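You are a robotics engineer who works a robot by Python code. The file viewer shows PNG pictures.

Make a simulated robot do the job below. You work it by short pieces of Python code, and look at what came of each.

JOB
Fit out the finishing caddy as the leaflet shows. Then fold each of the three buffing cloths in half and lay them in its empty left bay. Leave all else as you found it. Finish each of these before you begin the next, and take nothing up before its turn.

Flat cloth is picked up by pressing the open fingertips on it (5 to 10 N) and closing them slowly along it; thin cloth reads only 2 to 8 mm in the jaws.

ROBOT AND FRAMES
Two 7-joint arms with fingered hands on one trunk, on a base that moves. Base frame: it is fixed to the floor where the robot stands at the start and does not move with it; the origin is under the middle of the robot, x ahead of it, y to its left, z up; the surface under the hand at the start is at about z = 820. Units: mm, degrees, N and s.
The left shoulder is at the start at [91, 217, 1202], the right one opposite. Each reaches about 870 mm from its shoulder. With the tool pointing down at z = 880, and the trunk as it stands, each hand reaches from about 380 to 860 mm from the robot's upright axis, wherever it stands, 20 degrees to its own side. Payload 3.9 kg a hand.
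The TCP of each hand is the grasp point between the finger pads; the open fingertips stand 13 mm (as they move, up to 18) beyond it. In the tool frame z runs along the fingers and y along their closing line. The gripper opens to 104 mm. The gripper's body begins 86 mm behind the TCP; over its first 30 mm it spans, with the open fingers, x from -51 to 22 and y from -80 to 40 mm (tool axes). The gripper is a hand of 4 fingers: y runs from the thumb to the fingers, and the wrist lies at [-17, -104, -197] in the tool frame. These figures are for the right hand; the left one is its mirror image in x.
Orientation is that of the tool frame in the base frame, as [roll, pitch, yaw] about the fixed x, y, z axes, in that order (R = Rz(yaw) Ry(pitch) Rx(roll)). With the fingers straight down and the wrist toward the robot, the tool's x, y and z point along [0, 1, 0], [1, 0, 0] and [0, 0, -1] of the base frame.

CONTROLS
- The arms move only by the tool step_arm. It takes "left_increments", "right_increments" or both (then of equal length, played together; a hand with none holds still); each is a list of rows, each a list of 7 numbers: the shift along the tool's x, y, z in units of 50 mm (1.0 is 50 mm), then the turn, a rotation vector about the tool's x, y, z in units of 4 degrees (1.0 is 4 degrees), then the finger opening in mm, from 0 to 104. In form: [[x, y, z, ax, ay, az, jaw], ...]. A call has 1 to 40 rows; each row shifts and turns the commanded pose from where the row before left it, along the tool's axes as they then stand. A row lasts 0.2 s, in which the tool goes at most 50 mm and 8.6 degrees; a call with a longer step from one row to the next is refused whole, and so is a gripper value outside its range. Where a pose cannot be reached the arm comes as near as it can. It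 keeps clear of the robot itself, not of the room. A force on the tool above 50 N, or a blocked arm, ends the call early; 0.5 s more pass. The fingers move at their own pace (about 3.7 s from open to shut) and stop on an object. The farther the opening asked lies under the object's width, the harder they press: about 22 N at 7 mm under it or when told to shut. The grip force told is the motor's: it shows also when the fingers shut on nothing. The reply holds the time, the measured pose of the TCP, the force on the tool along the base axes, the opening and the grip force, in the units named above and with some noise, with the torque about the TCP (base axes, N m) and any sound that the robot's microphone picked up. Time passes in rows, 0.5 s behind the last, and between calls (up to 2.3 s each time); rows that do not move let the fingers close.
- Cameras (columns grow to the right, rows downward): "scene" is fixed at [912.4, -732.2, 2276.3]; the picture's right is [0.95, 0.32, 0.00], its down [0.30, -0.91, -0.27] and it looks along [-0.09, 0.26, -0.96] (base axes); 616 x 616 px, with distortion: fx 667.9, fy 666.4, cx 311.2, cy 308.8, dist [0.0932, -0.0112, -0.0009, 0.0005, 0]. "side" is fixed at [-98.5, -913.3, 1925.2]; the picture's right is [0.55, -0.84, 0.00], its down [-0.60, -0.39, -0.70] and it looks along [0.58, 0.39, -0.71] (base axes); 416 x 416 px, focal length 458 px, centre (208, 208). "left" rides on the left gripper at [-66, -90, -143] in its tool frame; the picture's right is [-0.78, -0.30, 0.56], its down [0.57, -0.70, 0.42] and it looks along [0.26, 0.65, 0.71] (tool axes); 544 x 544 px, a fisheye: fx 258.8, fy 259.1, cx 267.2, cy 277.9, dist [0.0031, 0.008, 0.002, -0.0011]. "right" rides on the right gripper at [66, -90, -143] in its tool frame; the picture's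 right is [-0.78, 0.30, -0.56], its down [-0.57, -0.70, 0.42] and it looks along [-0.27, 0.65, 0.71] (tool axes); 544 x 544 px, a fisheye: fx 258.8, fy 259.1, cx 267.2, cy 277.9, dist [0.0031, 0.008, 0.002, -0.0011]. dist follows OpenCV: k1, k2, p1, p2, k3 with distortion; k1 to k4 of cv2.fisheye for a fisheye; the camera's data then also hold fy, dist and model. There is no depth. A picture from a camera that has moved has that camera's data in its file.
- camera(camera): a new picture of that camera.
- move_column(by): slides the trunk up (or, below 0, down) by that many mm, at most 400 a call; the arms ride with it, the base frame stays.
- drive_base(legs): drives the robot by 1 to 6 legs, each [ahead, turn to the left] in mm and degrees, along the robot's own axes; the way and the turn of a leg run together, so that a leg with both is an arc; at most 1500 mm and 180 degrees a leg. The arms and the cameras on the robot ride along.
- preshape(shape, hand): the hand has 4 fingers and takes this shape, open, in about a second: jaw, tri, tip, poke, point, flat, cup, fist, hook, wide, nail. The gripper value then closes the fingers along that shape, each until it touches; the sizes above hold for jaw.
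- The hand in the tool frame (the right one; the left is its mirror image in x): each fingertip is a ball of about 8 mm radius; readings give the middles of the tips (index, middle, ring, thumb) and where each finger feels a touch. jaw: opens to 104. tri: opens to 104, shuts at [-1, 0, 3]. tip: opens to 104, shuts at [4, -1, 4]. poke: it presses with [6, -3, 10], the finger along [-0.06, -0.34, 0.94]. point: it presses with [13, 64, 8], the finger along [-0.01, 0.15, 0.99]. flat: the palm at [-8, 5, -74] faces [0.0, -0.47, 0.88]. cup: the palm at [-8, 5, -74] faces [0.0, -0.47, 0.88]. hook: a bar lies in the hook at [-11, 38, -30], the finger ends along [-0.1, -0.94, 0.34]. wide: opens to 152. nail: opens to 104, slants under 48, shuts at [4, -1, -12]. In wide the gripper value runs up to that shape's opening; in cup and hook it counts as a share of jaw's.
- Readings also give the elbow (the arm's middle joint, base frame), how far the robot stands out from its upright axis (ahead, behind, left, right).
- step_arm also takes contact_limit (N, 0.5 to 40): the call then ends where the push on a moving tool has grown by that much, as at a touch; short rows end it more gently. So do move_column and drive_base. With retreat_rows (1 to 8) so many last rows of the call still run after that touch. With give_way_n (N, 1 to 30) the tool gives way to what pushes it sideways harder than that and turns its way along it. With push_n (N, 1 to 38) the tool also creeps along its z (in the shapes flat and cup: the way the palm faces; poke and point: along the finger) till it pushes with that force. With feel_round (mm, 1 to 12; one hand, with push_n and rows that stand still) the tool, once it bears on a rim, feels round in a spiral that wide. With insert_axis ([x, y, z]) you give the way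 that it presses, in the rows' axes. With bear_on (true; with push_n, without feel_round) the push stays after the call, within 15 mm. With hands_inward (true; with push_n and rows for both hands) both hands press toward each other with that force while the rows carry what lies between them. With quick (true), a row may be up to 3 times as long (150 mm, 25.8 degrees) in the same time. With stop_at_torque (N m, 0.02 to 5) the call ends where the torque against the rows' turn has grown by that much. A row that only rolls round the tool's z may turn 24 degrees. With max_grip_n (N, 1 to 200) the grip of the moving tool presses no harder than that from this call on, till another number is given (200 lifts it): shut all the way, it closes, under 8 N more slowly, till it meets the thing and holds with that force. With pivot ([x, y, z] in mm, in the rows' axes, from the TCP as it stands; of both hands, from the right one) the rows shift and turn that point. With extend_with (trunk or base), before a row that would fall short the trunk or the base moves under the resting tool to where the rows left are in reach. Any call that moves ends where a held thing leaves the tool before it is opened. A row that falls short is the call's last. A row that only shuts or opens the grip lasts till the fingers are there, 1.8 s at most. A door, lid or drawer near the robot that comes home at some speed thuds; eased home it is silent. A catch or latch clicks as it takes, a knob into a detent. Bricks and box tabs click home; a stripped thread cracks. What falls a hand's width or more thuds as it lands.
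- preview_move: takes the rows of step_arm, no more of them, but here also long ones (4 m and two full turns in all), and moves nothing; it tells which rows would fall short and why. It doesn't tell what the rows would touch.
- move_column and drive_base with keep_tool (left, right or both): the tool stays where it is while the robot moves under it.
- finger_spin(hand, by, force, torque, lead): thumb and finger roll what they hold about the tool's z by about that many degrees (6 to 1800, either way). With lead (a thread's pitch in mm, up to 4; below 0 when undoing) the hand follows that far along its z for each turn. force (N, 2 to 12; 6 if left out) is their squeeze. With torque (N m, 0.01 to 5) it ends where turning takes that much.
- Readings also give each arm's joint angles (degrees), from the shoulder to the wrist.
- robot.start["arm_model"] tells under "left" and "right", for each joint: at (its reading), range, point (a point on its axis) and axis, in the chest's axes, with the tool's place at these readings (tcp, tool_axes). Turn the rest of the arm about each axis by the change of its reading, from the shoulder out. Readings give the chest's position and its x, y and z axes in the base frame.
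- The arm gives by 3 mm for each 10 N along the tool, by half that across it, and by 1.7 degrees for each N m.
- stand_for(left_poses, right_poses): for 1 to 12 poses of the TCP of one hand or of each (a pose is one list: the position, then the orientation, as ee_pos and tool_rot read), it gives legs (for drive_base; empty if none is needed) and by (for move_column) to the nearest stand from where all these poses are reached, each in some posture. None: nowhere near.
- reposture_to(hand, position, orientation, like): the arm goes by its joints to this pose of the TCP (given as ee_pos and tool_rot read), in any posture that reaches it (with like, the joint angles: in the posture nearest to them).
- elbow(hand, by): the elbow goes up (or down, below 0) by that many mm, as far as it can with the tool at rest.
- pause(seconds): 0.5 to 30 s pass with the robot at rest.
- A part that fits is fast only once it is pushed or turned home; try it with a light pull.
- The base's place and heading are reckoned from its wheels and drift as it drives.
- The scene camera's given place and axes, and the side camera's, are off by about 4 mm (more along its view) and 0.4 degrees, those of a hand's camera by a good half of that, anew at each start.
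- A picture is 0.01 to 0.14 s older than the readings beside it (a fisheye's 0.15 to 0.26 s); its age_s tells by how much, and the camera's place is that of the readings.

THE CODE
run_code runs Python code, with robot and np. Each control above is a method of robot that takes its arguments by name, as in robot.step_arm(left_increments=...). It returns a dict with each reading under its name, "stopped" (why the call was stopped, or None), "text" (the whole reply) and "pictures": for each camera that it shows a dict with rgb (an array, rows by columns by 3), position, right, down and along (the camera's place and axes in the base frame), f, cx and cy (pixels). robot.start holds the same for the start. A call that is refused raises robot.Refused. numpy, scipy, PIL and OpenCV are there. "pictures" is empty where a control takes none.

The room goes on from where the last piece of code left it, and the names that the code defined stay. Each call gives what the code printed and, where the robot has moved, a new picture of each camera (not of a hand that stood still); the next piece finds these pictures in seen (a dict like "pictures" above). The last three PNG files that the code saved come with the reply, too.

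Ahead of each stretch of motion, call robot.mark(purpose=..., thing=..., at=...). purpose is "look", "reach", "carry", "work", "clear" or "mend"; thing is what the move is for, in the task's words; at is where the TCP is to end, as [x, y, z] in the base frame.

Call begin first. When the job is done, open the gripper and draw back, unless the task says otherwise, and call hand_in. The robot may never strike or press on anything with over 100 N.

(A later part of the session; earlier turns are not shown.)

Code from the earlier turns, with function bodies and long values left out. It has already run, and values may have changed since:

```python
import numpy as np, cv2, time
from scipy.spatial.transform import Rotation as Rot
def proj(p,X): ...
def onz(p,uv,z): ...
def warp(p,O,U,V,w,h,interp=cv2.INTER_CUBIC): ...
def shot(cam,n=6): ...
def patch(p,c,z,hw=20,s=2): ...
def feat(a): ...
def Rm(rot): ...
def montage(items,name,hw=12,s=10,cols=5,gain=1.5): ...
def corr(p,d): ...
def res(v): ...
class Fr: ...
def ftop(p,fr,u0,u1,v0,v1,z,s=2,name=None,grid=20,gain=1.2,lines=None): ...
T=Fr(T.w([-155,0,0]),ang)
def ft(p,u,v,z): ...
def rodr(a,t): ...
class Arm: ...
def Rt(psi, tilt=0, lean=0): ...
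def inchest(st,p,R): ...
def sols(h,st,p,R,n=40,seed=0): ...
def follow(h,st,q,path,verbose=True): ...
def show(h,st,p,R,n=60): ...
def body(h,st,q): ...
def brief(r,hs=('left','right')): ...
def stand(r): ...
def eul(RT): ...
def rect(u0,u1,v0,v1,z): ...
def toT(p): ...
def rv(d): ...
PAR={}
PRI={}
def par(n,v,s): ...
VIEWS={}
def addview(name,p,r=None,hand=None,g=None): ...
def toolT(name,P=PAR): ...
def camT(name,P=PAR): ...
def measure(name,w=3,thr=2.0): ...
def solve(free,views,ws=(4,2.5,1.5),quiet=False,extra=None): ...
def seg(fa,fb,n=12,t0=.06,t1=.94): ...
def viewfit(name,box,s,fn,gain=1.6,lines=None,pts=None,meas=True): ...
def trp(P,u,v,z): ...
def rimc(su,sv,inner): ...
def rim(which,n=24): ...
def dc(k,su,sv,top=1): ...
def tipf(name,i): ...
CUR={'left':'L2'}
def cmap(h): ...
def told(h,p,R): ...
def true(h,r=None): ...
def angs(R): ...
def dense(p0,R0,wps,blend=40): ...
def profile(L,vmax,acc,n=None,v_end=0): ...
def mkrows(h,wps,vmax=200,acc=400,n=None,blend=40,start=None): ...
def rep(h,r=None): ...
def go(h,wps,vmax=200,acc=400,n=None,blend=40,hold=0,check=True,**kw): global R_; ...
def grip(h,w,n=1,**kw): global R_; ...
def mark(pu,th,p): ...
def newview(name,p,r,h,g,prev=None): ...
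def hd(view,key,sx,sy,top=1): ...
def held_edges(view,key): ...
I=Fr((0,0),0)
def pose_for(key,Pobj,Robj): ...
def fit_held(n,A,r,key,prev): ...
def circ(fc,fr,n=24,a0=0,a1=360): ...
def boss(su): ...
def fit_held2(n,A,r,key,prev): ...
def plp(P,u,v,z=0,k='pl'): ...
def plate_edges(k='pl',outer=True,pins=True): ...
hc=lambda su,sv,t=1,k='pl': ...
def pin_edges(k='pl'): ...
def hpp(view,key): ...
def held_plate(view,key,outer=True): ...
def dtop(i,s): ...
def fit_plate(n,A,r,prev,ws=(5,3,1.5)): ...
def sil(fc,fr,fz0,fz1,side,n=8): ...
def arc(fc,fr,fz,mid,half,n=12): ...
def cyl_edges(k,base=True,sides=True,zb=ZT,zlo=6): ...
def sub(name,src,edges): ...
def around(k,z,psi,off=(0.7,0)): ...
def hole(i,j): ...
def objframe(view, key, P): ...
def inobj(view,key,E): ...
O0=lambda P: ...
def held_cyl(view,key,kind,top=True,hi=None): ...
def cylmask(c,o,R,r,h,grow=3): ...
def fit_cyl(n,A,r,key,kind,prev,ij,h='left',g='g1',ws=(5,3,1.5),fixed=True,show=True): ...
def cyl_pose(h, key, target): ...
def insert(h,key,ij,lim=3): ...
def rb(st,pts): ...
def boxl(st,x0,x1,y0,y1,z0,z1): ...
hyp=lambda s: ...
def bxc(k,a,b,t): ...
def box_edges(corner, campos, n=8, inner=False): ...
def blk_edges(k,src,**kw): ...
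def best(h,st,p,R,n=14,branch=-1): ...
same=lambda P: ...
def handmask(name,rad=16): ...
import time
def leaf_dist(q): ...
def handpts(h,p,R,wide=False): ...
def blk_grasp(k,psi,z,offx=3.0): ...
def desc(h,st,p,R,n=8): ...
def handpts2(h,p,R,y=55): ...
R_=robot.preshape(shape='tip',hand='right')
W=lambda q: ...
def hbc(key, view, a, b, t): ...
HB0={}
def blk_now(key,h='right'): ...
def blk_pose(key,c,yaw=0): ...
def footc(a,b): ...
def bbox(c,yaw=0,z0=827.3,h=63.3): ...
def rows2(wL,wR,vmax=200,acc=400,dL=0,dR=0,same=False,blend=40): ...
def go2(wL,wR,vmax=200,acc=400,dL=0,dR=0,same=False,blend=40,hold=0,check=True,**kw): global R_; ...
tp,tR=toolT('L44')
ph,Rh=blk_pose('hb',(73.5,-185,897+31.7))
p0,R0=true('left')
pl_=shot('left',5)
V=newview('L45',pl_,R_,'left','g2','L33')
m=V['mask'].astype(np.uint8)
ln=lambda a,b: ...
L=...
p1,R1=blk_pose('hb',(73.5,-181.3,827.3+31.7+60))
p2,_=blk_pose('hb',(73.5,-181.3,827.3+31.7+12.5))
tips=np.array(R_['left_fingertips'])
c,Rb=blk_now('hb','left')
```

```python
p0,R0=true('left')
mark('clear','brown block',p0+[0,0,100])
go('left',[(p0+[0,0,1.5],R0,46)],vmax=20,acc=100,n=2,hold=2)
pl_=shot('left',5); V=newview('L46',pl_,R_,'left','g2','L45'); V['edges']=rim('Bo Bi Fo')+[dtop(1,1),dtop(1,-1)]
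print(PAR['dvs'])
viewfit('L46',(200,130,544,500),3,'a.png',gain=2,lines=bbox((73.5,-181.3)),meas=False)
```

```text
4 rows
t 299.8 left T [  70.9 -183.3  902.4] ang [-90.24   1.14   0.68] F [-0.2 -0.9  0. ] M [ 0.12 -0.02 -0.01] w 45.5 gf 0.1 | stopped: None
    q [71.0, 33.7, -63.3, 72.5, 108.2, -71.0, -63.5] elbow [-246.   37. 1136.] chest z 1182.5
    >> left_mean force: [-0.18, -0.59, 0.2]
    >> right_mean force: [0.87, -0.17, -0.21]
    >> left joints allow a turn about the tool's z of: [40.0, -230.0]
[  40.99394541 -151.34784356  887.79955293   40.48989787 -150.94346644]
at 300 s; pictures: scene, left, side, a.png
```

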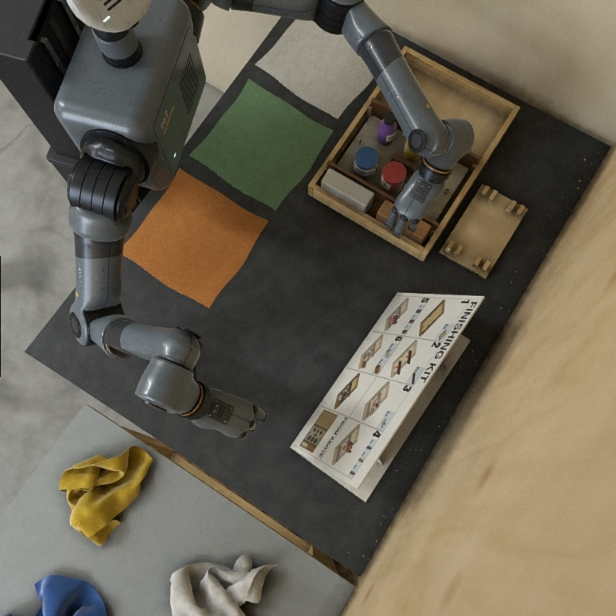

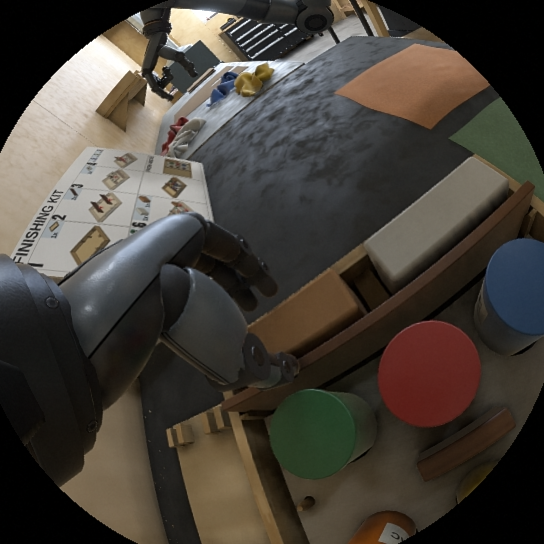

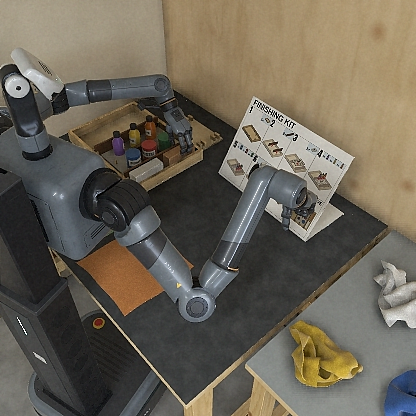

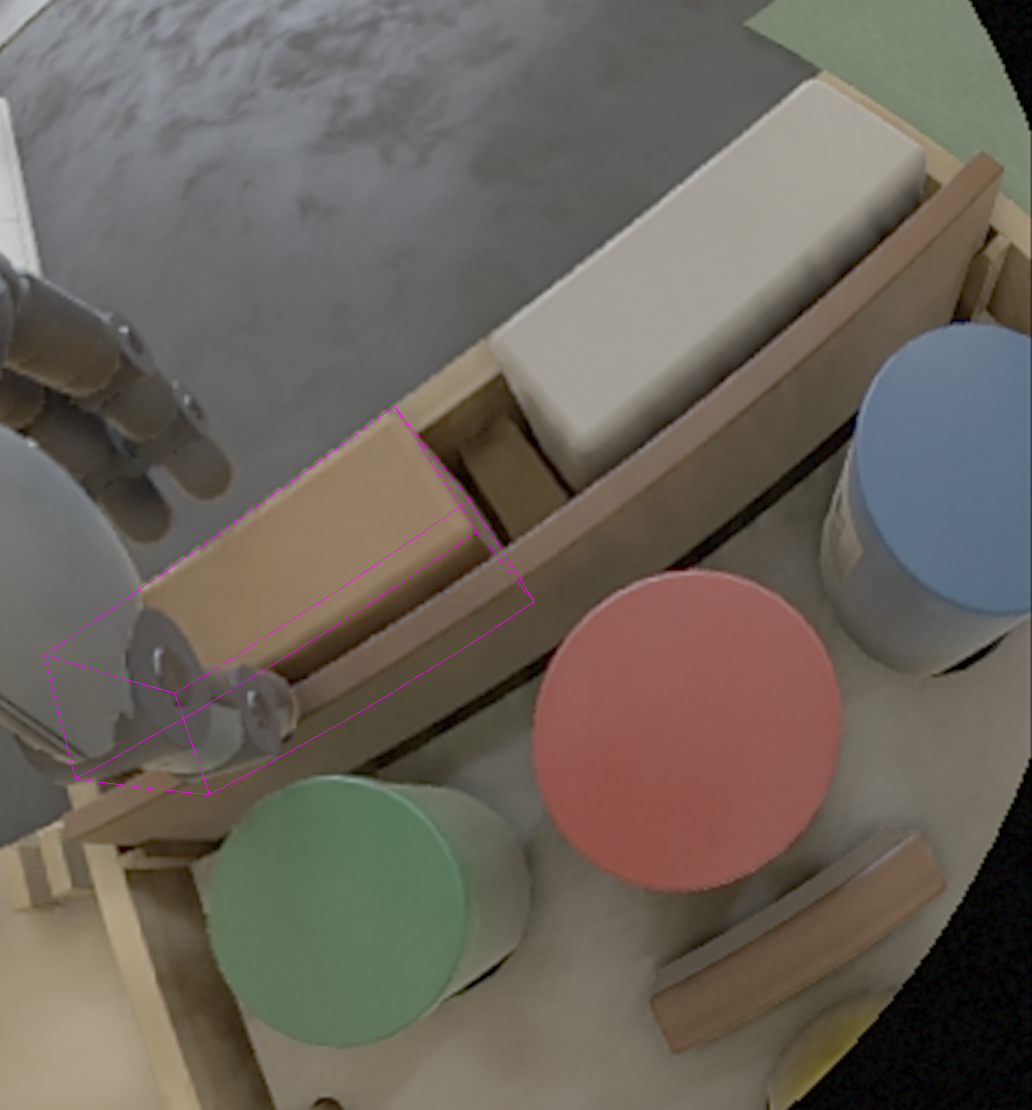

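```python
sc=shot('scene',8); addview('sc46',sc,g='scene')
ftop(camT('sc46'),I,-480,-160,-610,0,821.5,2,'a.png',grid=20)
ftop(camT('sc36'),I,-480,-160,-330,280,821.5,2,'b.png',grid=20)
print({k:PAR[k].round(0) for k in PAR if k[:2] in('Pg','Po','Pw')})
```

```text
{'PgFL': array([-446.,  -34.,  821.]), 'PgFR': array([-450., -283.,  821.]), 'PgBR': array([-200., -290.,  821.]), 'PgBL': array([-195.,  -42.,  822.]), 'PoFL': array([-453., -325.,  821.]), 'PoFR': array([-449., -577.,  821.]), 'PoBR': array([-197., -576.,  821.]), 'PoBL': array([-202., -323.,  822.]), 'PwBL': array([-187.,  244.,  821.]), 'PwBR': array([-201.,  -13.,  821.]), 'PwFR': array([-455.,    2.,  822.])}
at 300 s; pictures: a.png, b.png
```

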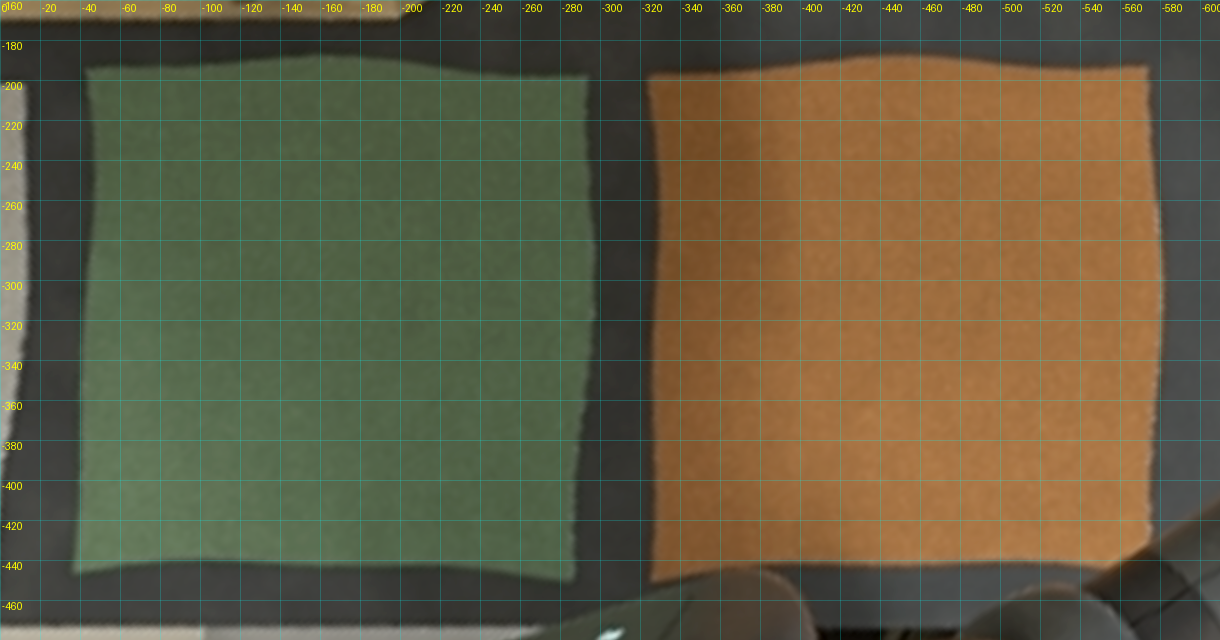

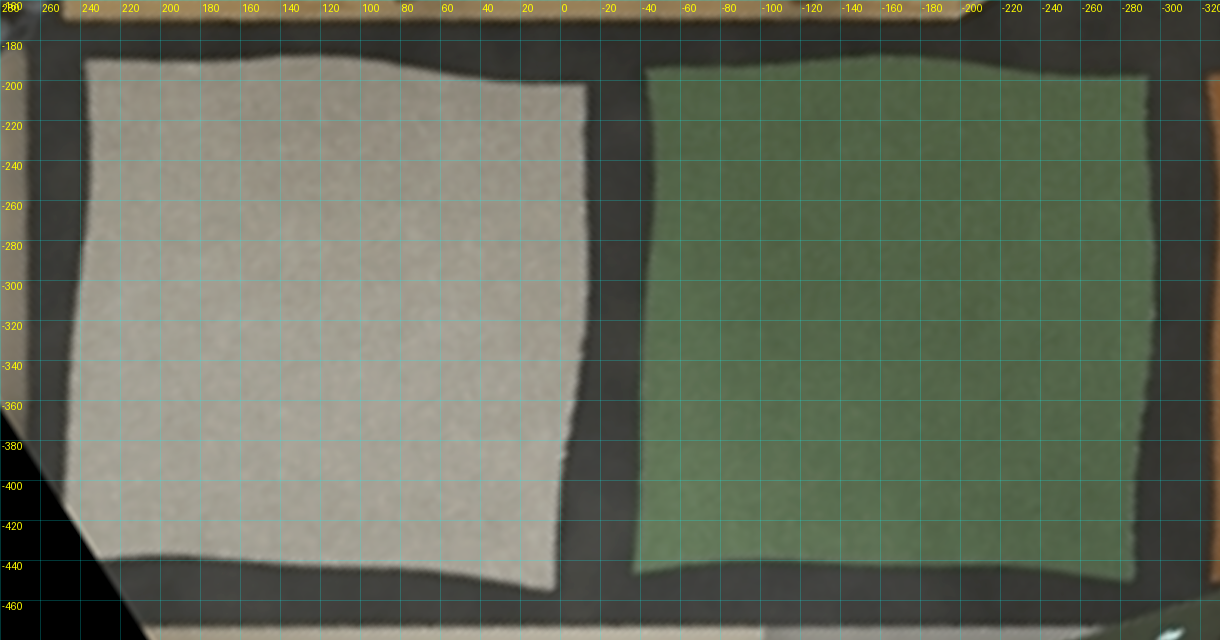

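```python
CL={'green':((-322,-165.3),-1.5),'orange':((-321.5,-450),0.3),'white':((-322,119.8),-3.5)}
def pair(c,z,psi,half=92,splay=5,lean=0):
    # both hands on a line through c; psi = heading of the closing line; returns left, right poses
    x=rv([0,0,psi])@[0,1,0.]; c=np.array([c[0],c[1],z],float)
    return (c+x*half,Rt(psi,-splay,lean)),(c-x*half,Rt(psi,splay,lean))
L_,Rr=pair((0,100),900,90); print(L_[0],L_[1][:,2].round(2),Rr[0],Rr[1][:,2].round(2))
def ev(st,c,z,psi,n=6,verbose=False):
    out=[]
    for h,(p,R) in zip(('left','right'),pair(c,z,psi)):
        m,q=best(h,st,p,R,n=n); out.append(m)
        if verbose and q is not None:
            b=body(h,st,q); pc,_=inchest(st,b['wrist'],R); print('     ',h,round(m),q.round(0),'el',b['elbow'].round(0),'wrist in chest',pc.round(0))
    return np.round(out)
def colgap(st):
    Rz=rv([0,0,st[2]]); return -472-max((Rz@[x,y,0])[0]+st[0] for x in(-60,) for y in(-104,104))
t0=time.time()
for th in (45,55,65):
  for v in (-340,-290,-240):
    u=-472-32-((rv([0,0,th])@[-60,-104,0])[0]); st=(u,v,th,60)
    print(th,round(u),v,'lay end',ev(st,(0,155),862,90),'lay top',ev(st,(0,62),1000,90),'white',ev(st,CL['white'][0],834,86.5),'white up',ev(st,(-280,110),1000,88))
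print(time.time()-t0)
```

```text
[-92. 100. 900.] [ 0.09 -0.   -1.  ] [ 92. 100. 900.] [-0.09  0.   -1.  ]
45 -535 -340 lay end [36. -1.] lay top [19. 61.] white [17. 52.] white up [-1. 38.]
45 -535 -290 lay end [31. -1.] lay top [26. 62.] white [12. 43.] white up [ 1. 27.]
45 -535 -240 lay end [27. 51.] lay top [22. 55.] white [10. 33.] white up [ 2. 17.]
55 -555 -340 lay end [23. -1.] lay top [29. 62.] white [27. 45.] white up [ 7. 30.]
55 -555 -290 lay end [23. 42.] lay top [26. 58.] white [22. 35.] white up [ 1. 20.]
55 -555 -240 lay end [21. 61.] lay top [21. 52.] white [17. 26.] white up [ 8. 10.]
65 -573 -340 lay end [-1 -1] lay top [ 9. 59.] white [30. 38.] white up [16. 23.]
65 -573 -290 lay end [-1. 53.] lay top [ 7. 57.] white [30. 29.] white up [11. 14.]
65 -573 -240 lay end [-1. 64.] lay top [ 4. 51.] white [27. 23.] white up [6. 6.]
1.582401990890503
at 300 s; pictures: none, as the robot has not moved
```

```python
th=52; Q=np.array([-551,-272.]); d=np.array([np.cos(np.radians(th)),np.sin(np.radians(th))])
def stq(s,dz=60): return (Q[0]+d[0]*s,Q[1]+d[1]*s,th,dz)
print('gap',colgap(stq(0)))
for dz in (0,60):
    print('dz',dz,'lay end'); ev(stq(0,dz),(0,155),862,90,10,True); print(' lay top'); ev(stq(0,dz),(0,62),1000,90,10,True)
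for k,ss,psis in (('white',(0,-80,-160),(90,)),('green',(-240,-300,-360,-420),(90,)),('orange',(-480,-540,-600),(90,0))):
    c,a=CL[k]
    for psi in psis:
        for s in ss: print(k,psi,s,np.round(stq(s)[:2]),'pick',ev(stq(s),c,834,psi+a,10),'up',ev(stq(s),c,1000,psi+a,10),'up1070',ev(stq(s),c,1070,psi+a,10))
```

```text
gap 33.98657014444041
dz 0 lay end
      left 30 [ 82.  11. -92.  73.  51. -85. 126.] el [-458.  127. 1144.] wrist in chest [ 516. -136. -127.]
      right 56 [ 61.  47. -59.  58.  96. -50. -24.] el [ -58. -243. 1122.] wrist in chest [ 671. -335. -127.]
 lay top
      left 32 [ 126.    9. -110.   87.   97.  -74.  136.] el [-433.   41. 1346.] wrist in chest [ 443. -194.   11.]
      right 57 [ 65.  76. -60.  87. 106. -55. -15.] el [ -34. -357. 1207.] wrist in chest [ 598. -392.   11.]
dz 60 lay end
      left 29 [ 77.   6. -95.  65.  48. -80. 127.] el [-454.  109. 1169.] wrist in chest [ 516. -136. -187.]
      right 45 [ 60.  41. -61.  47.  99. -46. -32.] el [ -75. -220. 1160.] wrist in chest [ 671. -335. -187.]
 lay top
      left 29 [ 118.    6. -110.   85.   89.  -74.  141.] el [-420.   55. 1363.] wrist in chest [ 443. -194.  -49.]
      right 58 [ 50.  68. -46.  86.  95. -56. -15.] el [ -37. -355. 1207.] wrist in chest [ 598. -392.  -49.]
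white 90 0 [-551. -272.] pick [19. 36.] up [ 8. 20.] up1070 [ 1. 17.]
white 90 -80 [-600. -335.] pick [29. 50.] up [ 8. 34.] up1070 [ 2. 31.]
white 90 -160 [-650. -398.] pick [36. 59.] up [19. 53.] up1070 [17. 51.]
green 90 -240 [-699. -461.] pick [18. 33.] up [ 6. 19.] up1070 [12. 17.]
green 90 -300 [-736. -508.] pick [19. 46.] up [15. 31.] up1070 [20. 30.]
green 90 -360 [-773. -556.] pick [26. 59.] up [24. 45.] up1070 [13. 43.]
green 90 -420 [-810. -603.] pick [33. 64.] up [27. 62.] up1070 [32. 60.]
orange 90 -480 [-847. -650.] pick [10. 49.] up [ 5. 36.] up1070 [ 4. 35.]
orange 90 -540 [-883. -698.] pick [ 8. 63.] up [18. 49.] up1070 [22. 48.]
orange 90 -600 [-920. -745.] pick [ 1. 59.] up [18. 58.] up1070 [20. 52.]
orange 0 -480 [-847. -650.] pick [28. 18.] up [39.  6.] up1070 [43.  0.]
orange 0 -540 [-883. -698.] pick [13. 29.] up [32. 14.] up1070 [37.  2.]
orange 0 -600 [-920. -745.] pick [-1. 35.] up [-1. 18.] up1070 [-1. 14.]
at 300 s; pictures: none, as the robot has not moved
```

```python
print('side cam T',camT('sd37')['position'],'scene',camT('sc46')['position'],'start T',T.l([0,0,0]))
c=camT('L45')
fl=[[(-1210,v,0) for v in np.linspace(-1020,-300,15)],[(u,-1020,0) for u in np.linspace(-1210,-500,15)]]
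viewfit('L45',(200,0,480,120),4,'a.png',gain=1.6,meas=False,lines=fl)
sd=shot('side',6); addview('sd46',sd,g='side')
ftop(camT('sd46'),I,-1300,200,-1400,200,0,0.6,'b.png',grid=100)
ftop(camT('sc46'),I,-1300,200,-1400,200,0,0.6,'c.png',grid=100)
```

```text
side cam T [ -717.70098294 -1219.73289218  1924.34361425] scene [ 215.31436678 -787.48866201 2276.46652989] start T [-855.94838082 -312.9930452     0.        ]
at 300 s; pictures: a.png, b.png, c.png
```

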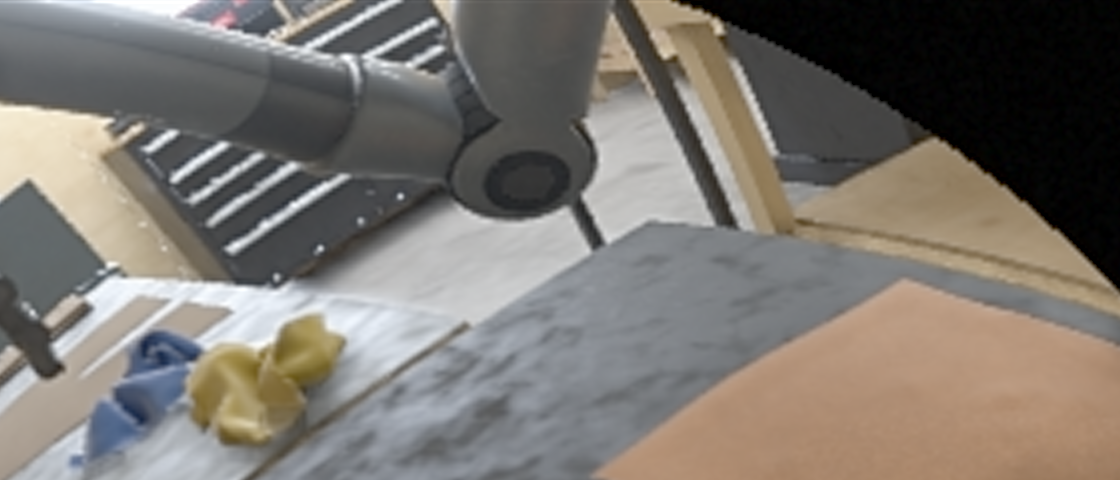

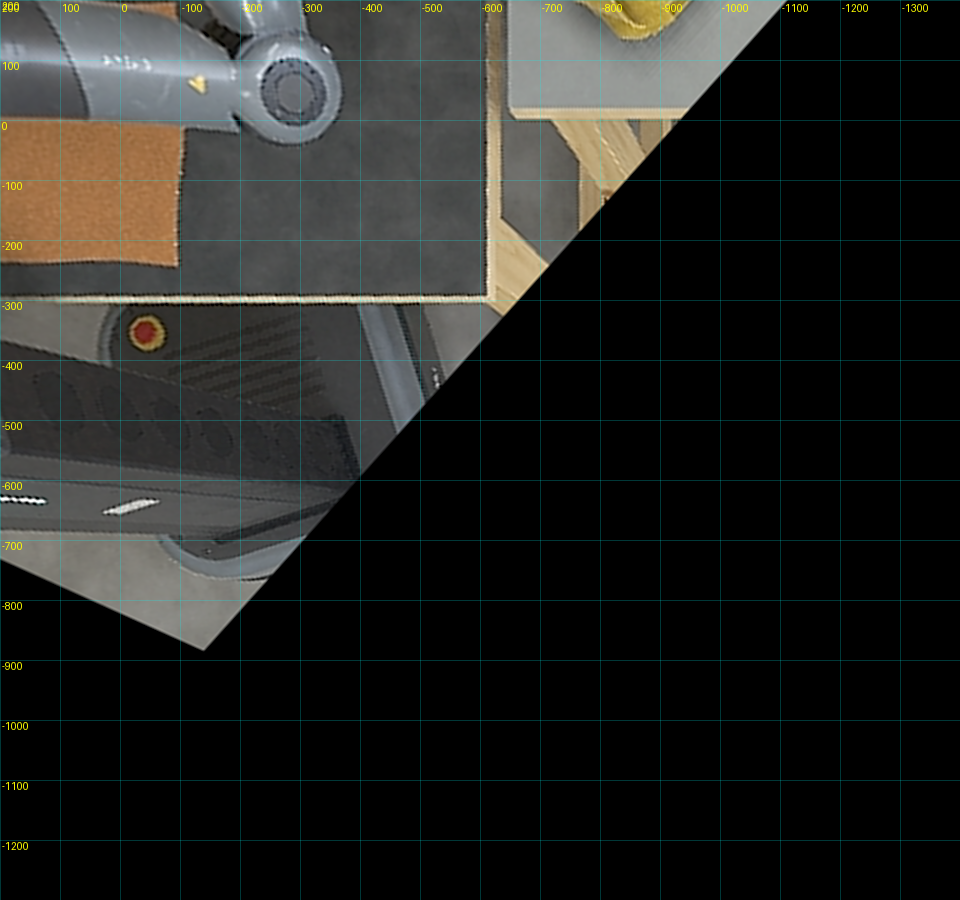

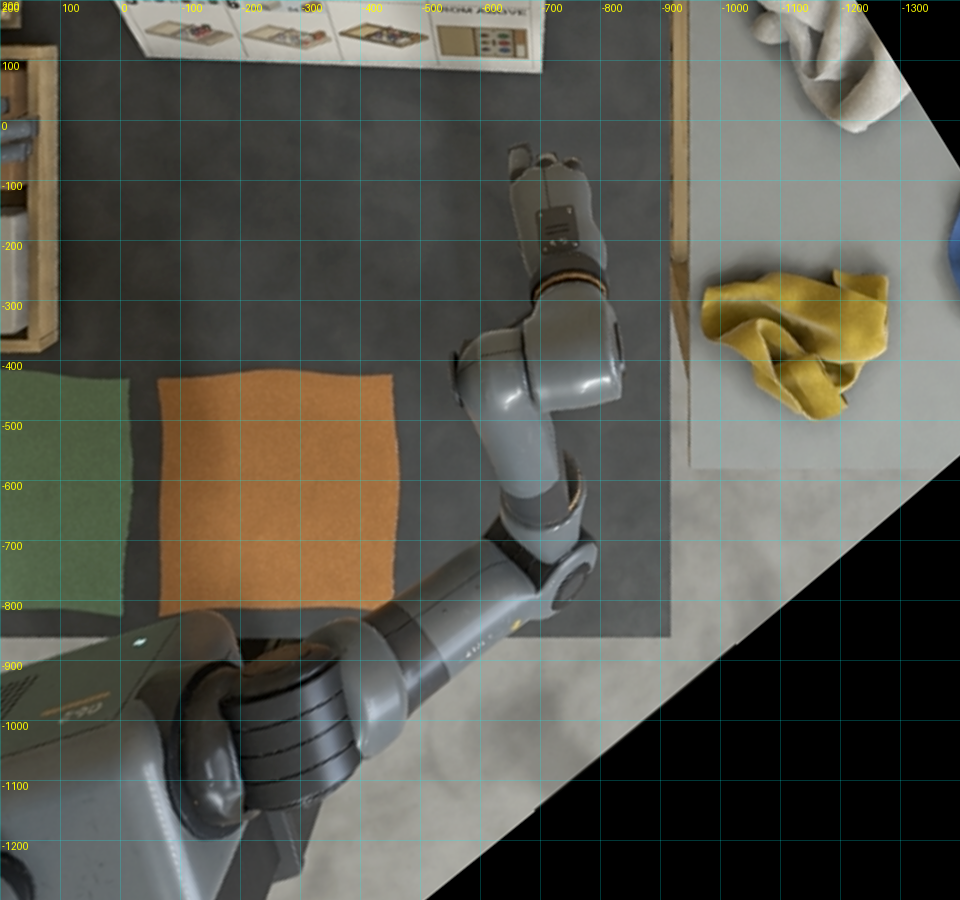

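```python
c=camT('L45'); print(c['position'])
for nm,uv in (('post foot',(397.5,54)),('post top',(372,8)),('board far',(434,35)),('board near',(476,72)),('leg1',(381,55)),('leg1 top',(356,3)),('leg2',(349,60))):
    print(nm,[onz(c,uv,z).round(0) for z in (0,400,700)])
P_=np.array([-950,-1100,500.])
for k,V in VIEWS.items():
    if V['hand'] and k[0] in 'LR':
        c=camT(k); d_=P_-c['position']; a=np.degrees(np.arccos(d_@c['along']/np.linalg.norm(d_)))
        if a<70: print(k,c['position'].round(0),round(a),proj(c,P_).round(0))
```

```text
[   5.75803676  -98.18769387 1097.42506311]
post foot [array([-2047., -2644.,     0.]), array([-1299., -1716.,   400.]), array([ -738., -1020.,   700.])]
post top [array([-4446., -5838.,     0.]), array([-2823., -3746.,   400.]), array([-1606., -2177.,   700.])]
board far [array([-2769., -2667.,     0.]), array([-1758., -1731.,   400.]), array([ -999., -1029.,   700.])]
board near [array([-2022., -1572.,     0.]), array([-1283., -1035.,   400.]), array([-729., -632.,  700.])]
leg1 [array([-1967., -2855.,     0.]), array([-1248., -1850.,   400.]), array([ -709., -1097.,   700.])]
leg1 top [array([-5408., -7692.,     0.]), array([-3435., -4924.,   400.]), array([-1955., -2848.,   700.])]
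leg2 [array([-1746., -3258.,     0.]), array([-1107., -2107.,   400.]), array([ -628., -1243.,   700.])]
L5 [ -68.  127. 1063.] 54 [387.  64.]
L6 [ -57.  130. 1060.] 51 [372.  70.]
L8 [ -57.  129. 1017.] 52 [368.  62.]
L10 [ -59.  -60. 1068.] 52 [398.  78.]
L11 [ -53.  -55. 1057.] 50 [381.  78.]
L12 [ -53.  -55. 1015.] 51 [375.  70.]
R1 [-543. -756. 1207.] 54 [246. 523.]
L13 [-304. -611. 1029.] 55 [464. 120.]
L15 [-303. -613. 1124.] 53 [469. 146.]
L16 [ -56.   45. 1058.] 50 [372.  76.]
L17 [ -63.   41. 1036.] 52 [378.  69.]
L19 [ -58.   43. 1010.] 52 [377.  67.]
L20 [ -88.   -2. 1133.] 49 [386.  87.]
L21 [-488. -554. 1095.] 42 [413. 158.]
L23 [-156.   58. 1083.] 63 [463.  67.]
L25 [ -86.   57. 1082.] 65 [476.  63.]
L29 [ -69.  -16. 1083.] 57 [426.  70.]
L30 [-198. -225. 1070.] 56 [441.  89.]
L31 [  -0.  -14. 1077.] 60 [438.  65.]
L45 [   6.  -98. 1097.] 57 [427.  73.]
L46 [   6.  -92. 1043.] 59 [420.  58.]
at 300 s; pictures: none, as the robot has not moved
```

```python
viewfit('L21',(250,0,544,300),3.2,'a.png',gain=1.6,meas=False)
viewfit('L15',(300,0,544,280),3.2,'b.png',gain=1.6,meas=False)
viewfit('L20',(260,0,500,170),4,'c.png',gain=1.6,meas=False)
```

```text
at 300 s; pictures: a.png, b.png, c.png
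```

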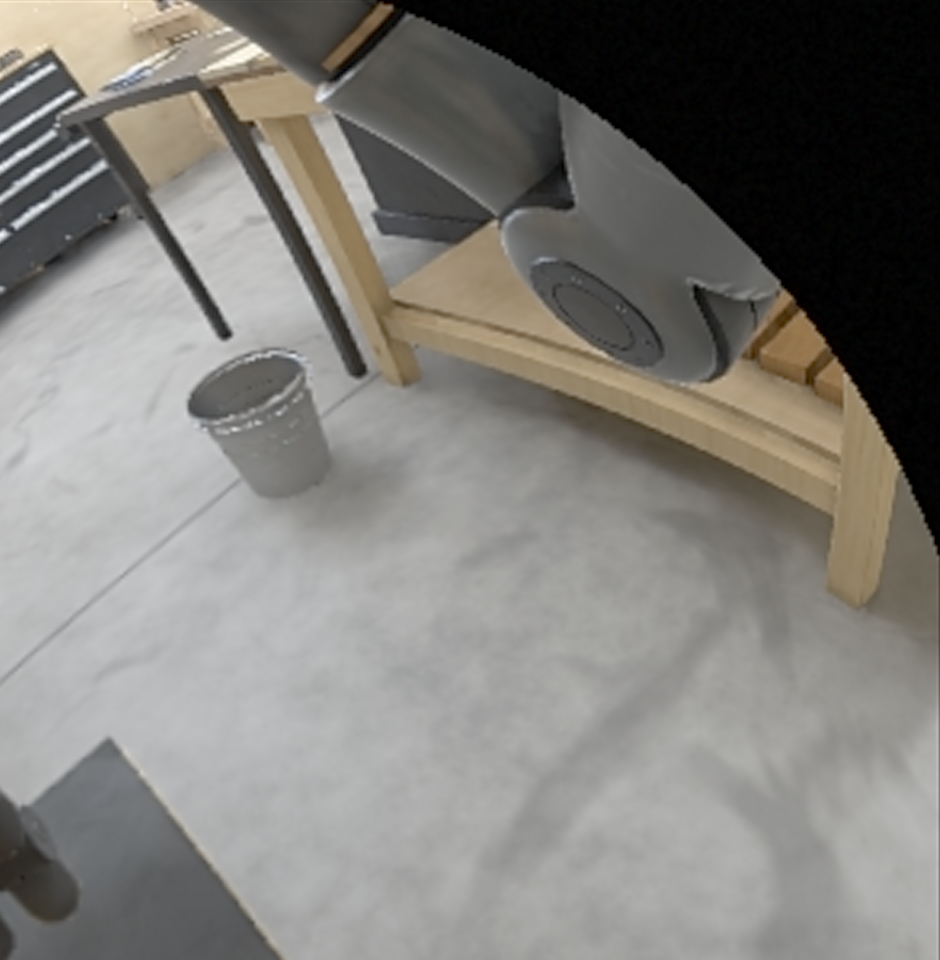

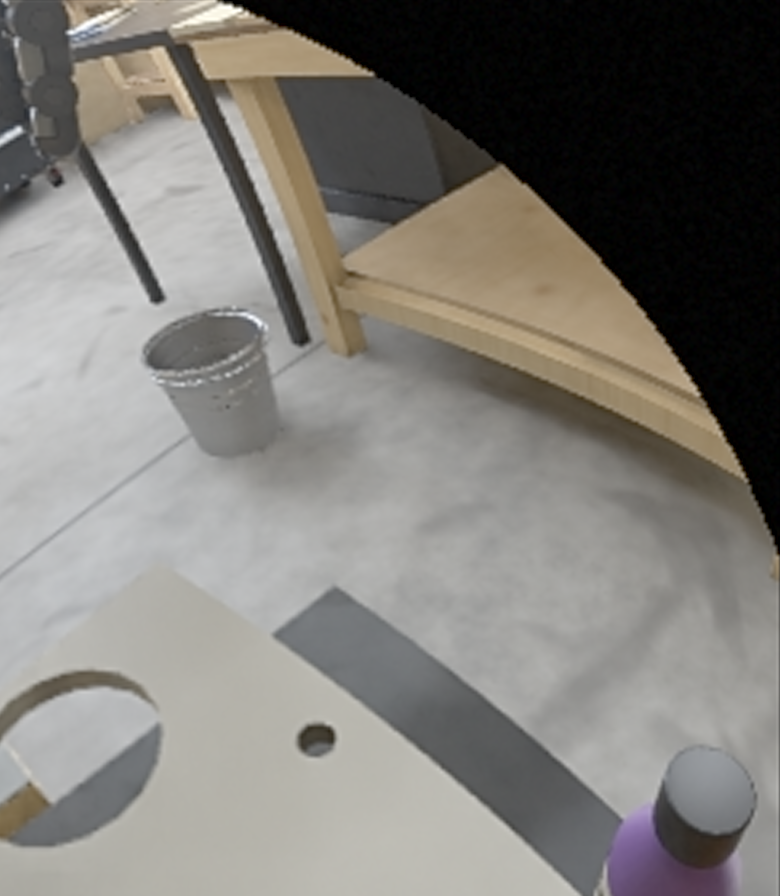

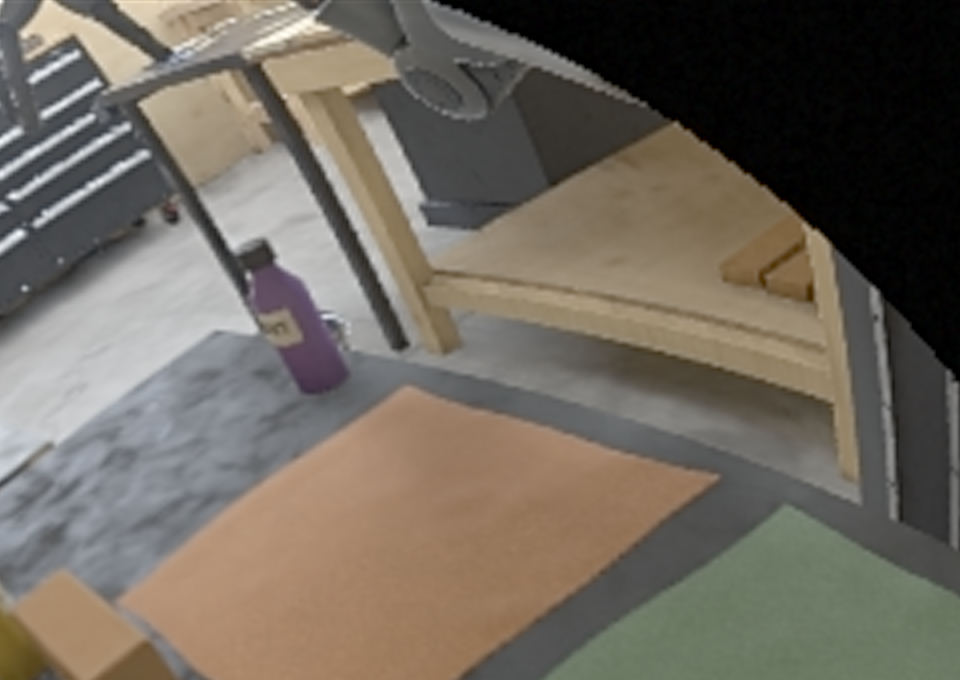

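```python
c=camT('L21')
for nm,px in (('bench leg 1',(400,385)),('bench leg 2',(855,605)),('bin',(295,495)),('black leg',(357,376))):
    print(nm,onz(c,(250+px[0]/3.2,px[1]/3.2),0).round(0))
def arc(st,L,dth):
    t=np.radians(dth); ch=L if abs(t)<1e-6 else L*np.sin(t/2)/(t/2); a=np.radians(st[2])+t/2
    return (st[0]+ch*np.cos(a),st[1]+ch*np.sin(a),st[2]+dth,st[3])
Qs=stq(0)
c,a=CL['orange']
for dth in (-24,-12,0,12):
    for L in (-480,-540,-600):
        st=arc(Qs,L,dth); print('orange',dth,L,np.round(st[:3]),'pick',ev(st,c,834,90+a,10),'up',ev(st,c,1000,90+a,10),'| psi0',ev(st,c,834,a,10),ev(st,c,1000,a,10))
```

```text
bench leg 1 [-1530. -2115.     0.]
bench leg 2 [-1535.  -944.     0.]
bin [-1098. -2025.     0.]
black leg [-1512. -2260.     0.]
orange -24 -480 [-916. -578.   28.] pick [14. 55.] up [12. 52.] | psi0 [48. 37.] [53. 17.]
orange -24 -540 [-962. -617.   28.] pick [18. -1.] up [20. 45.] | psi0 [40. 45.] [55. 28.]
orange -24 -600 [-1007.  -655.    28.] pick [ 5. -1.] up [15. -1.] | psi0 [-1. 55.] [45. 38.]
orange -12 -480 [-884. -617.   40.] pick [14. 61.] up [16. 50.] | psi0 [37. 27.] [48. 13.]
orange -12 -540 [-925. -660.   40.] pick [12. 56.] up [23. 54.] | psi0 [28. 38.] [44. 17.]
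orange -12 -600 [-967. -703.   40.] pick [ 2. -1.] up [20. 48.] | psi0 [-1. 44.] [31. 28.]
orange 0 -480 [-847. -650.   52.] pick [10. 49.] up [ 5. 36.] | psi0 [28. 18.] [39.  6.]
orange 0 -540 [-883. -698.   52.] pick [ 8. 63.] up [18. 49.] | psi0 [13. 29.] [32. 14.]
orange 0 -600 [-920. -745.   52.] pick [ 1. 59.] up [18. 58.] | psi0 [-1. 35.] [-1. 18.]
orange 12 -480 [-805. -678.   64.] pick [ 7. 36.] up [ 8. 24.] | psi0 [18. 14.] [29. -1.]
orange 12 -540 [-837. -729.   64.] pick [ 5. 48.] up [13. 36.] | psi0 [-1. 20.] [23.  7.]
orange 12 -600 [-868. -780.   64.] pick [ 0. 61.] up [14. 48.] | psi0 [-1. 30.] [-1.  9.]
at 300 s; pictures: none, as the robot has not moved
```

```python
from scipy.optimize import brentq
def to_arc(st,goal):
    # single arc from st to the goal's place; returns length, turn, and the heading error left
    dx,dy=goal[0]-st[0],goal[1]-st[1]; a=np.degrees(np.arctan2(dy,dx)); sg=1
    b=(a-st[2]+180)%360-180
    if abs(b)>90: sg=-1; b=(b+360)%360-180
    t=np.radians(2*b); ch=np.hypot(dx,dy); L=sg*(ch if abs(t)<1e-6 else ch*(t/2)/np.sin(t/2))
    return L,2*b,st[2]+2*b-goal[2]
def pair(c,z,psi,half=95,splay=2,lean=0):
    x=rv([0,0,psi])@[0,1,0.]; c=np.array([c[0],c[1],z],float)
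    return (c+x*half,Rt(psi,-splay,lean)),(c-x*half,Rt(psi,splay,lean))
s0=stand(R_)[:3]+(60,); c,a=CL['green']
for L1 in (-380,-410,-440):
    d1=brentq(lambda x:to_arc(arc(s0,L1,x),Qs)[2],10,60); st=arc(s0,L1,d1)
    print(L1,round(d1,1),np.round(st[:3],1),np.round(to_arc(st,Qs),1))
    for z in (834,1075): ev(st,c,z,90+a,12,True)
print(R_['stands out'],R_['trunk travel left (down, up)'])
```

```text
Traceback (most recent call last):
  File "code115", line 14, in <module>
    d1=brentq(lambda x:to_arc(arc(s0,L1,x),Qs)[2],10,60); st=arc(s0,L1,d1)
ValueError: f(a) and f(b) must have different signs
at 300 s; pictures: none, as the robot has not moved
```

```python
for L1 in (-400,):
    for d1 in (15,20,25,30,34,40,45):
        st=arc(s0,L1,d1); print(L1,d1,np.round(st[:3],1),np.round(to_arc(st,Qs),1),ev(st,c,834,90+a,10),ev(st,c,1075,90+a,10))
print(R_['stands out'],R_['trunk travel left (down, up)'])
```

```text
-400 15 [-861.9 -526.3   32.8] [402.5  13.1  -6.2] [23. -1.] [ 9. 58.]
-400 20 [-853.3 -541.5   37.8] [405.3   7.9  -6.3] [24. 42.] [11. 59.]
-400 25 [-843.9 -556.1   42.8] [408.1   2.8  -6.5] [26. 53.] [13. 61.]
-400 30 [-833.7 -570.1   47.8] [410.9  -2.5  -6.7] [31. 62.] [30. 62.]
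-400 34 [-825.  -580.9   51.8] [413.1  -6.7  -6.9] [32. 68.] [34. 57.]
-400 40 [-811.  -596.1   57.8] [416.4 -13.   -7.2] [31. 68.] [36. 52.]
-400 45 [-798.6 -608.1   62.8] [419.2 -18.3  -7.5] [26. 63.] [20. 47.]
[700.0, 240.0, 370.0, 580.0] [-635.0, 305.0]
at 300 s; pictures: none, as the robot has not moved
```

```python
p0,_=true('left')
mark('clear','brown block',p0+[0,0,62])
R_=robot.move_column(by=62); rep('left'); rep('right')
s0=stand(R_); print(s0)
dth=52-s0[2]; nrm=np.array([-d[1],d[0]])
L1=brentq(lambda L:(np.array(arc(s0,L,dth)[:2])-Q)@nrm,-600,-50); s1=arc(s0,L1,dth); L2=-420-(np.array(s1[:2])-Q)@d
print(L1,dth,L2)
mark('reach','green cloth',(-417,-163,826))
R_=robot.drive_base(legs=[[round(L1,1),round(dth,2)],[round(L2,1),0]]); rep('left'); rep('right'); print(stand(R_))
```

```text
t 301.1 left T [  71.4 -183.   963.7] ang [-90.34   1.24   0.68] F [-0.4 -0.8 -0.1] M [ 0.1  -0.03  0.01] w 45.5 gf 0.1 | stopped: None
    q [70.9, 33.5, -63.2, 72.2, 108.1, -71.0, -63.7] elbow [-246.   37. 1198.] chest z 1244.9
t 301.1 right T [  19.8 -740.6 1070. ] ang [ 9.91  0.06 -0.01] F [ 0.7  0.3 -0.4] M [-0.03  0.06 -0.02] w 58.5 gf 0.1 | stopped: None
    q [-6.7, 37.4, 43.8, 127.7, 50.7, -101.5, 0.1] elbow [-319. -734. 1027.] chest z 1244.9
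(np.float64(-501.1949481892356), np.float64(-356.3183500438499), np.float64(17.75038353543747), np.float64(61.899999999999864))
-314.2424164395185 34.24961646456253 -88.35990215844095
t 304.5 left T [-438.7 -136.6  963.1] ang [-56.24   1.08   0.63] F [ 0.3 -0.4  0.5] M [0.12 0.07 0.  ] w 45.5 gf 0.0 | stopped: None
    q [70.8, 33.7, -63.2, 72.5, 108.0, -71.0, -63.5] elbow [-823. -136. 1198.] chest z 1244.8
t 304.5 right T [-168.2 -623.8 1069.6] ang [43.91  0.08 -0.01] F [ 0.1  0.7 -0.5] M [-0.06 -0.02 -0.04] w 58.5 gf 0.2 | stopped: None
    q [-6.8, 37.4, 43.9, 127.9, 50.7, -101.5, 0.2] elbow [-452. -817. 1027.] chest z 1244.8
(np.float64(-812.3962941488236), np.float64(-604.0526881420246), np.float64(52.050383535437476), np.float64(61.79999999999973))
at 305 s; pictures: scene, right, left, side
```

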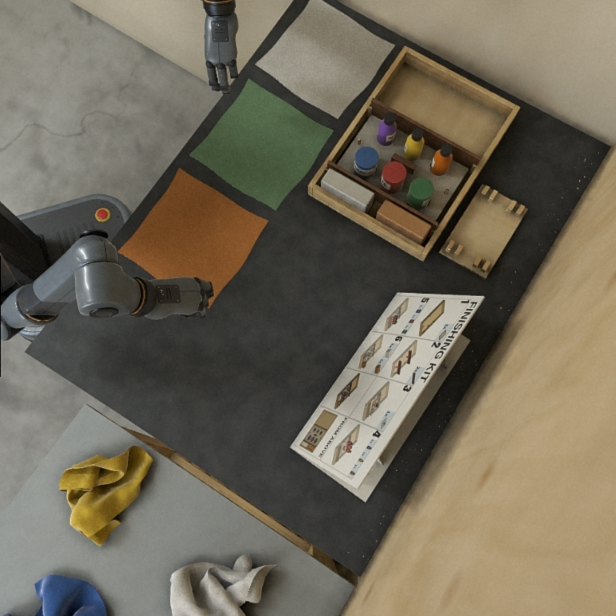

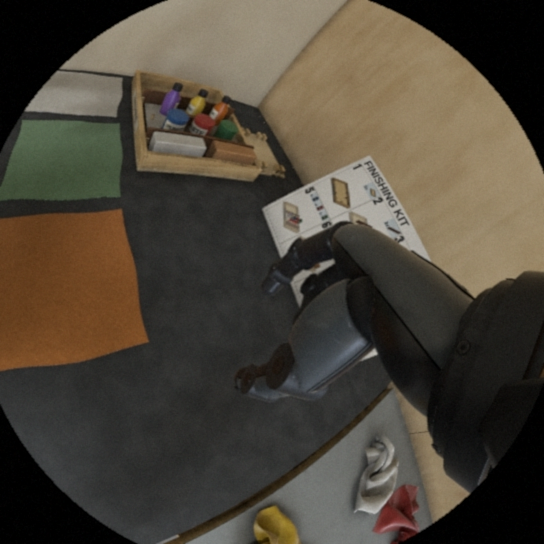

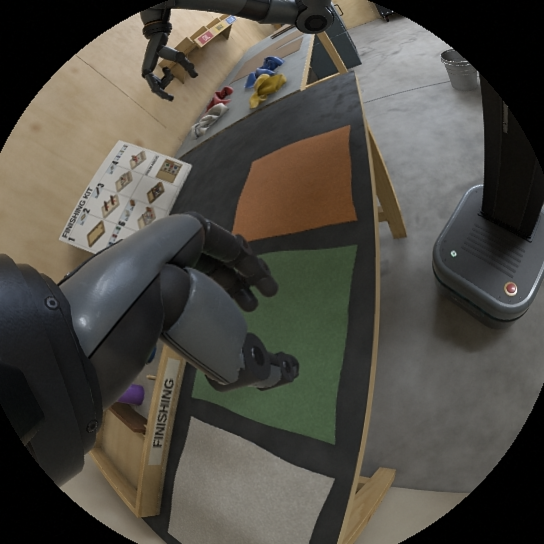

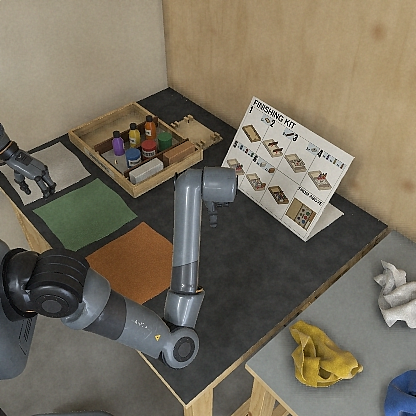

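```python
sc=shot('scene',10); addview('sc47',sc,g='scene')
from scipy.ndimage import map_coordinates, gaussian_filter1d
def top_arr(p,u0,u1,v0,v1,z,s):
    return warp(p,I.w([u1,v1,z]),I.R@[0,-1/s,0],I.R@[-1/s,0,0],int((v1-v0)*s),int((u1-u0)*s)).astype(float)
def outline(view,corners,z=821.5,n=22):
    # four sides as lists of points, found as the steepest change across each side
    c=camT(view); img=VIEWS[view]['img']; out=[]
    for i in range(4):
        a,b=np.array(corners[i],float),np.array(corners[(i+1)%4],float); t=(b-a)/np.linalg.norm(b-a); nr=np.array([t[1],-t[0]]); pts=[]
        for f in np.linspace(.04,.96,n):
            ks=np.arange(-14,14.1,.25); P=a+(b-a)*f+ks[:,None]*nr
            uv=proj(c,np.c_[P,np.full(len(P),z)])
            if uv.min()<1: pts.append([np.nan]*3); continue
            pr=np.stack([map_coordinates(img[...,j],[uv[:,1],uv[:,0]],order=3) for j in range(3)],1)
            g=np.linalg.norm(gaussian_filter1d(pr,4,axis=0,order=1),axis=1); k=np.argmax(g[4:-4])+4
            pts.append([*P[k],z])
        out.append(np.array(pts))
    return out
COR={'green':[(-194,-43),(-198,-294),(-450,-287),(-446,-37)],'orange':[(-197,-324),(-193,-574),(-446,-575),(-450,-325.5)],'white':[(-190,237),(-202,-13),(-455,3),(-442,252)]}
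OUT={k:outline('sc47',COR[k]) for k in COR}
def poly_edge(P):
    P=P[~np.isnan(P[:,0])]; P=gaussian_filter1d(P-np.linspace(P[0],P[-1],len(P)),.7,axis=0,mode='nearest')+np.linspace(P[0],P[-1],len(P))
    t=np.gradient(P,axis=0); t/=np.linalg.norm(t,axis=1)[:,None]
    return ((lambda Pp,c:(P,t)),)
def cloth_edges(k): return [poly_edge(P) for P in OUT[k]]
ftop(camT('sc47'),I,-480,-160,-610,280,821.5,1.4,'a.png',grid=0,lines=[P[~np.isnan(P[:,0])] for k in OUT for P in OUT[k]])
for k in OUT: print(k,[np.nanmean(P,0)[:2].round(1) for P in OUT[k]])
PAR['g3']=PAR['g2'].copy(); PRI['g3']=(PAR['g2'].copy(),np.array([12,12,1.2]))
pl_=shot('left',4); pr=shot('right',4)
V=newview('L47',pl_,R_,'left','g3','L45'); V['edges']=cloth_edges('green')+cloth_edges('orange')+cloth_edges('white')
V=newview('R47',pr,R_,'right','g3','R34'); V['edges']=cloth_edges('green')+cloth_edges('orange')+rim('Ro Fo')
solve(['g3'],['L47','R47'],ws=(8,5)); solve(['g3','EL47','ER47'],['L47','R47'],ws=(4,2.5,2))
viewfit('L47',(130,100,400,544),2.2,'b.png'); viewfit('R47',(0,50,300,400),2.8,'c.png')
```

```text
green [array([-192.8, -168.6]), array([-324.1, -292.5]), array([-442.6, -162.1]), array([-320.1,  -42.6])]
orange [array([-193.2, -449. ]), array([-319.5, -573.8]), array([-442.6, -450.2]), array([-323.5, -327.3])]
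white [array([-193.2,  111.9]), array([-328.7,   -7.6]), array([-443.2,  110.8]), array([-288.6,  239.8])]
g3 [ 1.77  5.85 -0.37] +- [0.4 0.4 0. ]
rms 1.06
g3 [-4.3  -0.58 -0.25] +- [2.  2.4 0.2]
EL47 [ 1.14 -1.02  6.37  0.31 -0.53  0.27] +- [1.9 1.8 0.4 0.1 0.1 0.2]
ER47 [-1.3   0.88  0.63 -0.09  0.23 -0.16] +- [1.9 1.8 1.1 0.1 0.1 0.2]
rms 0.45
at 305 s; pictures: a.png, b.png, c.png
```

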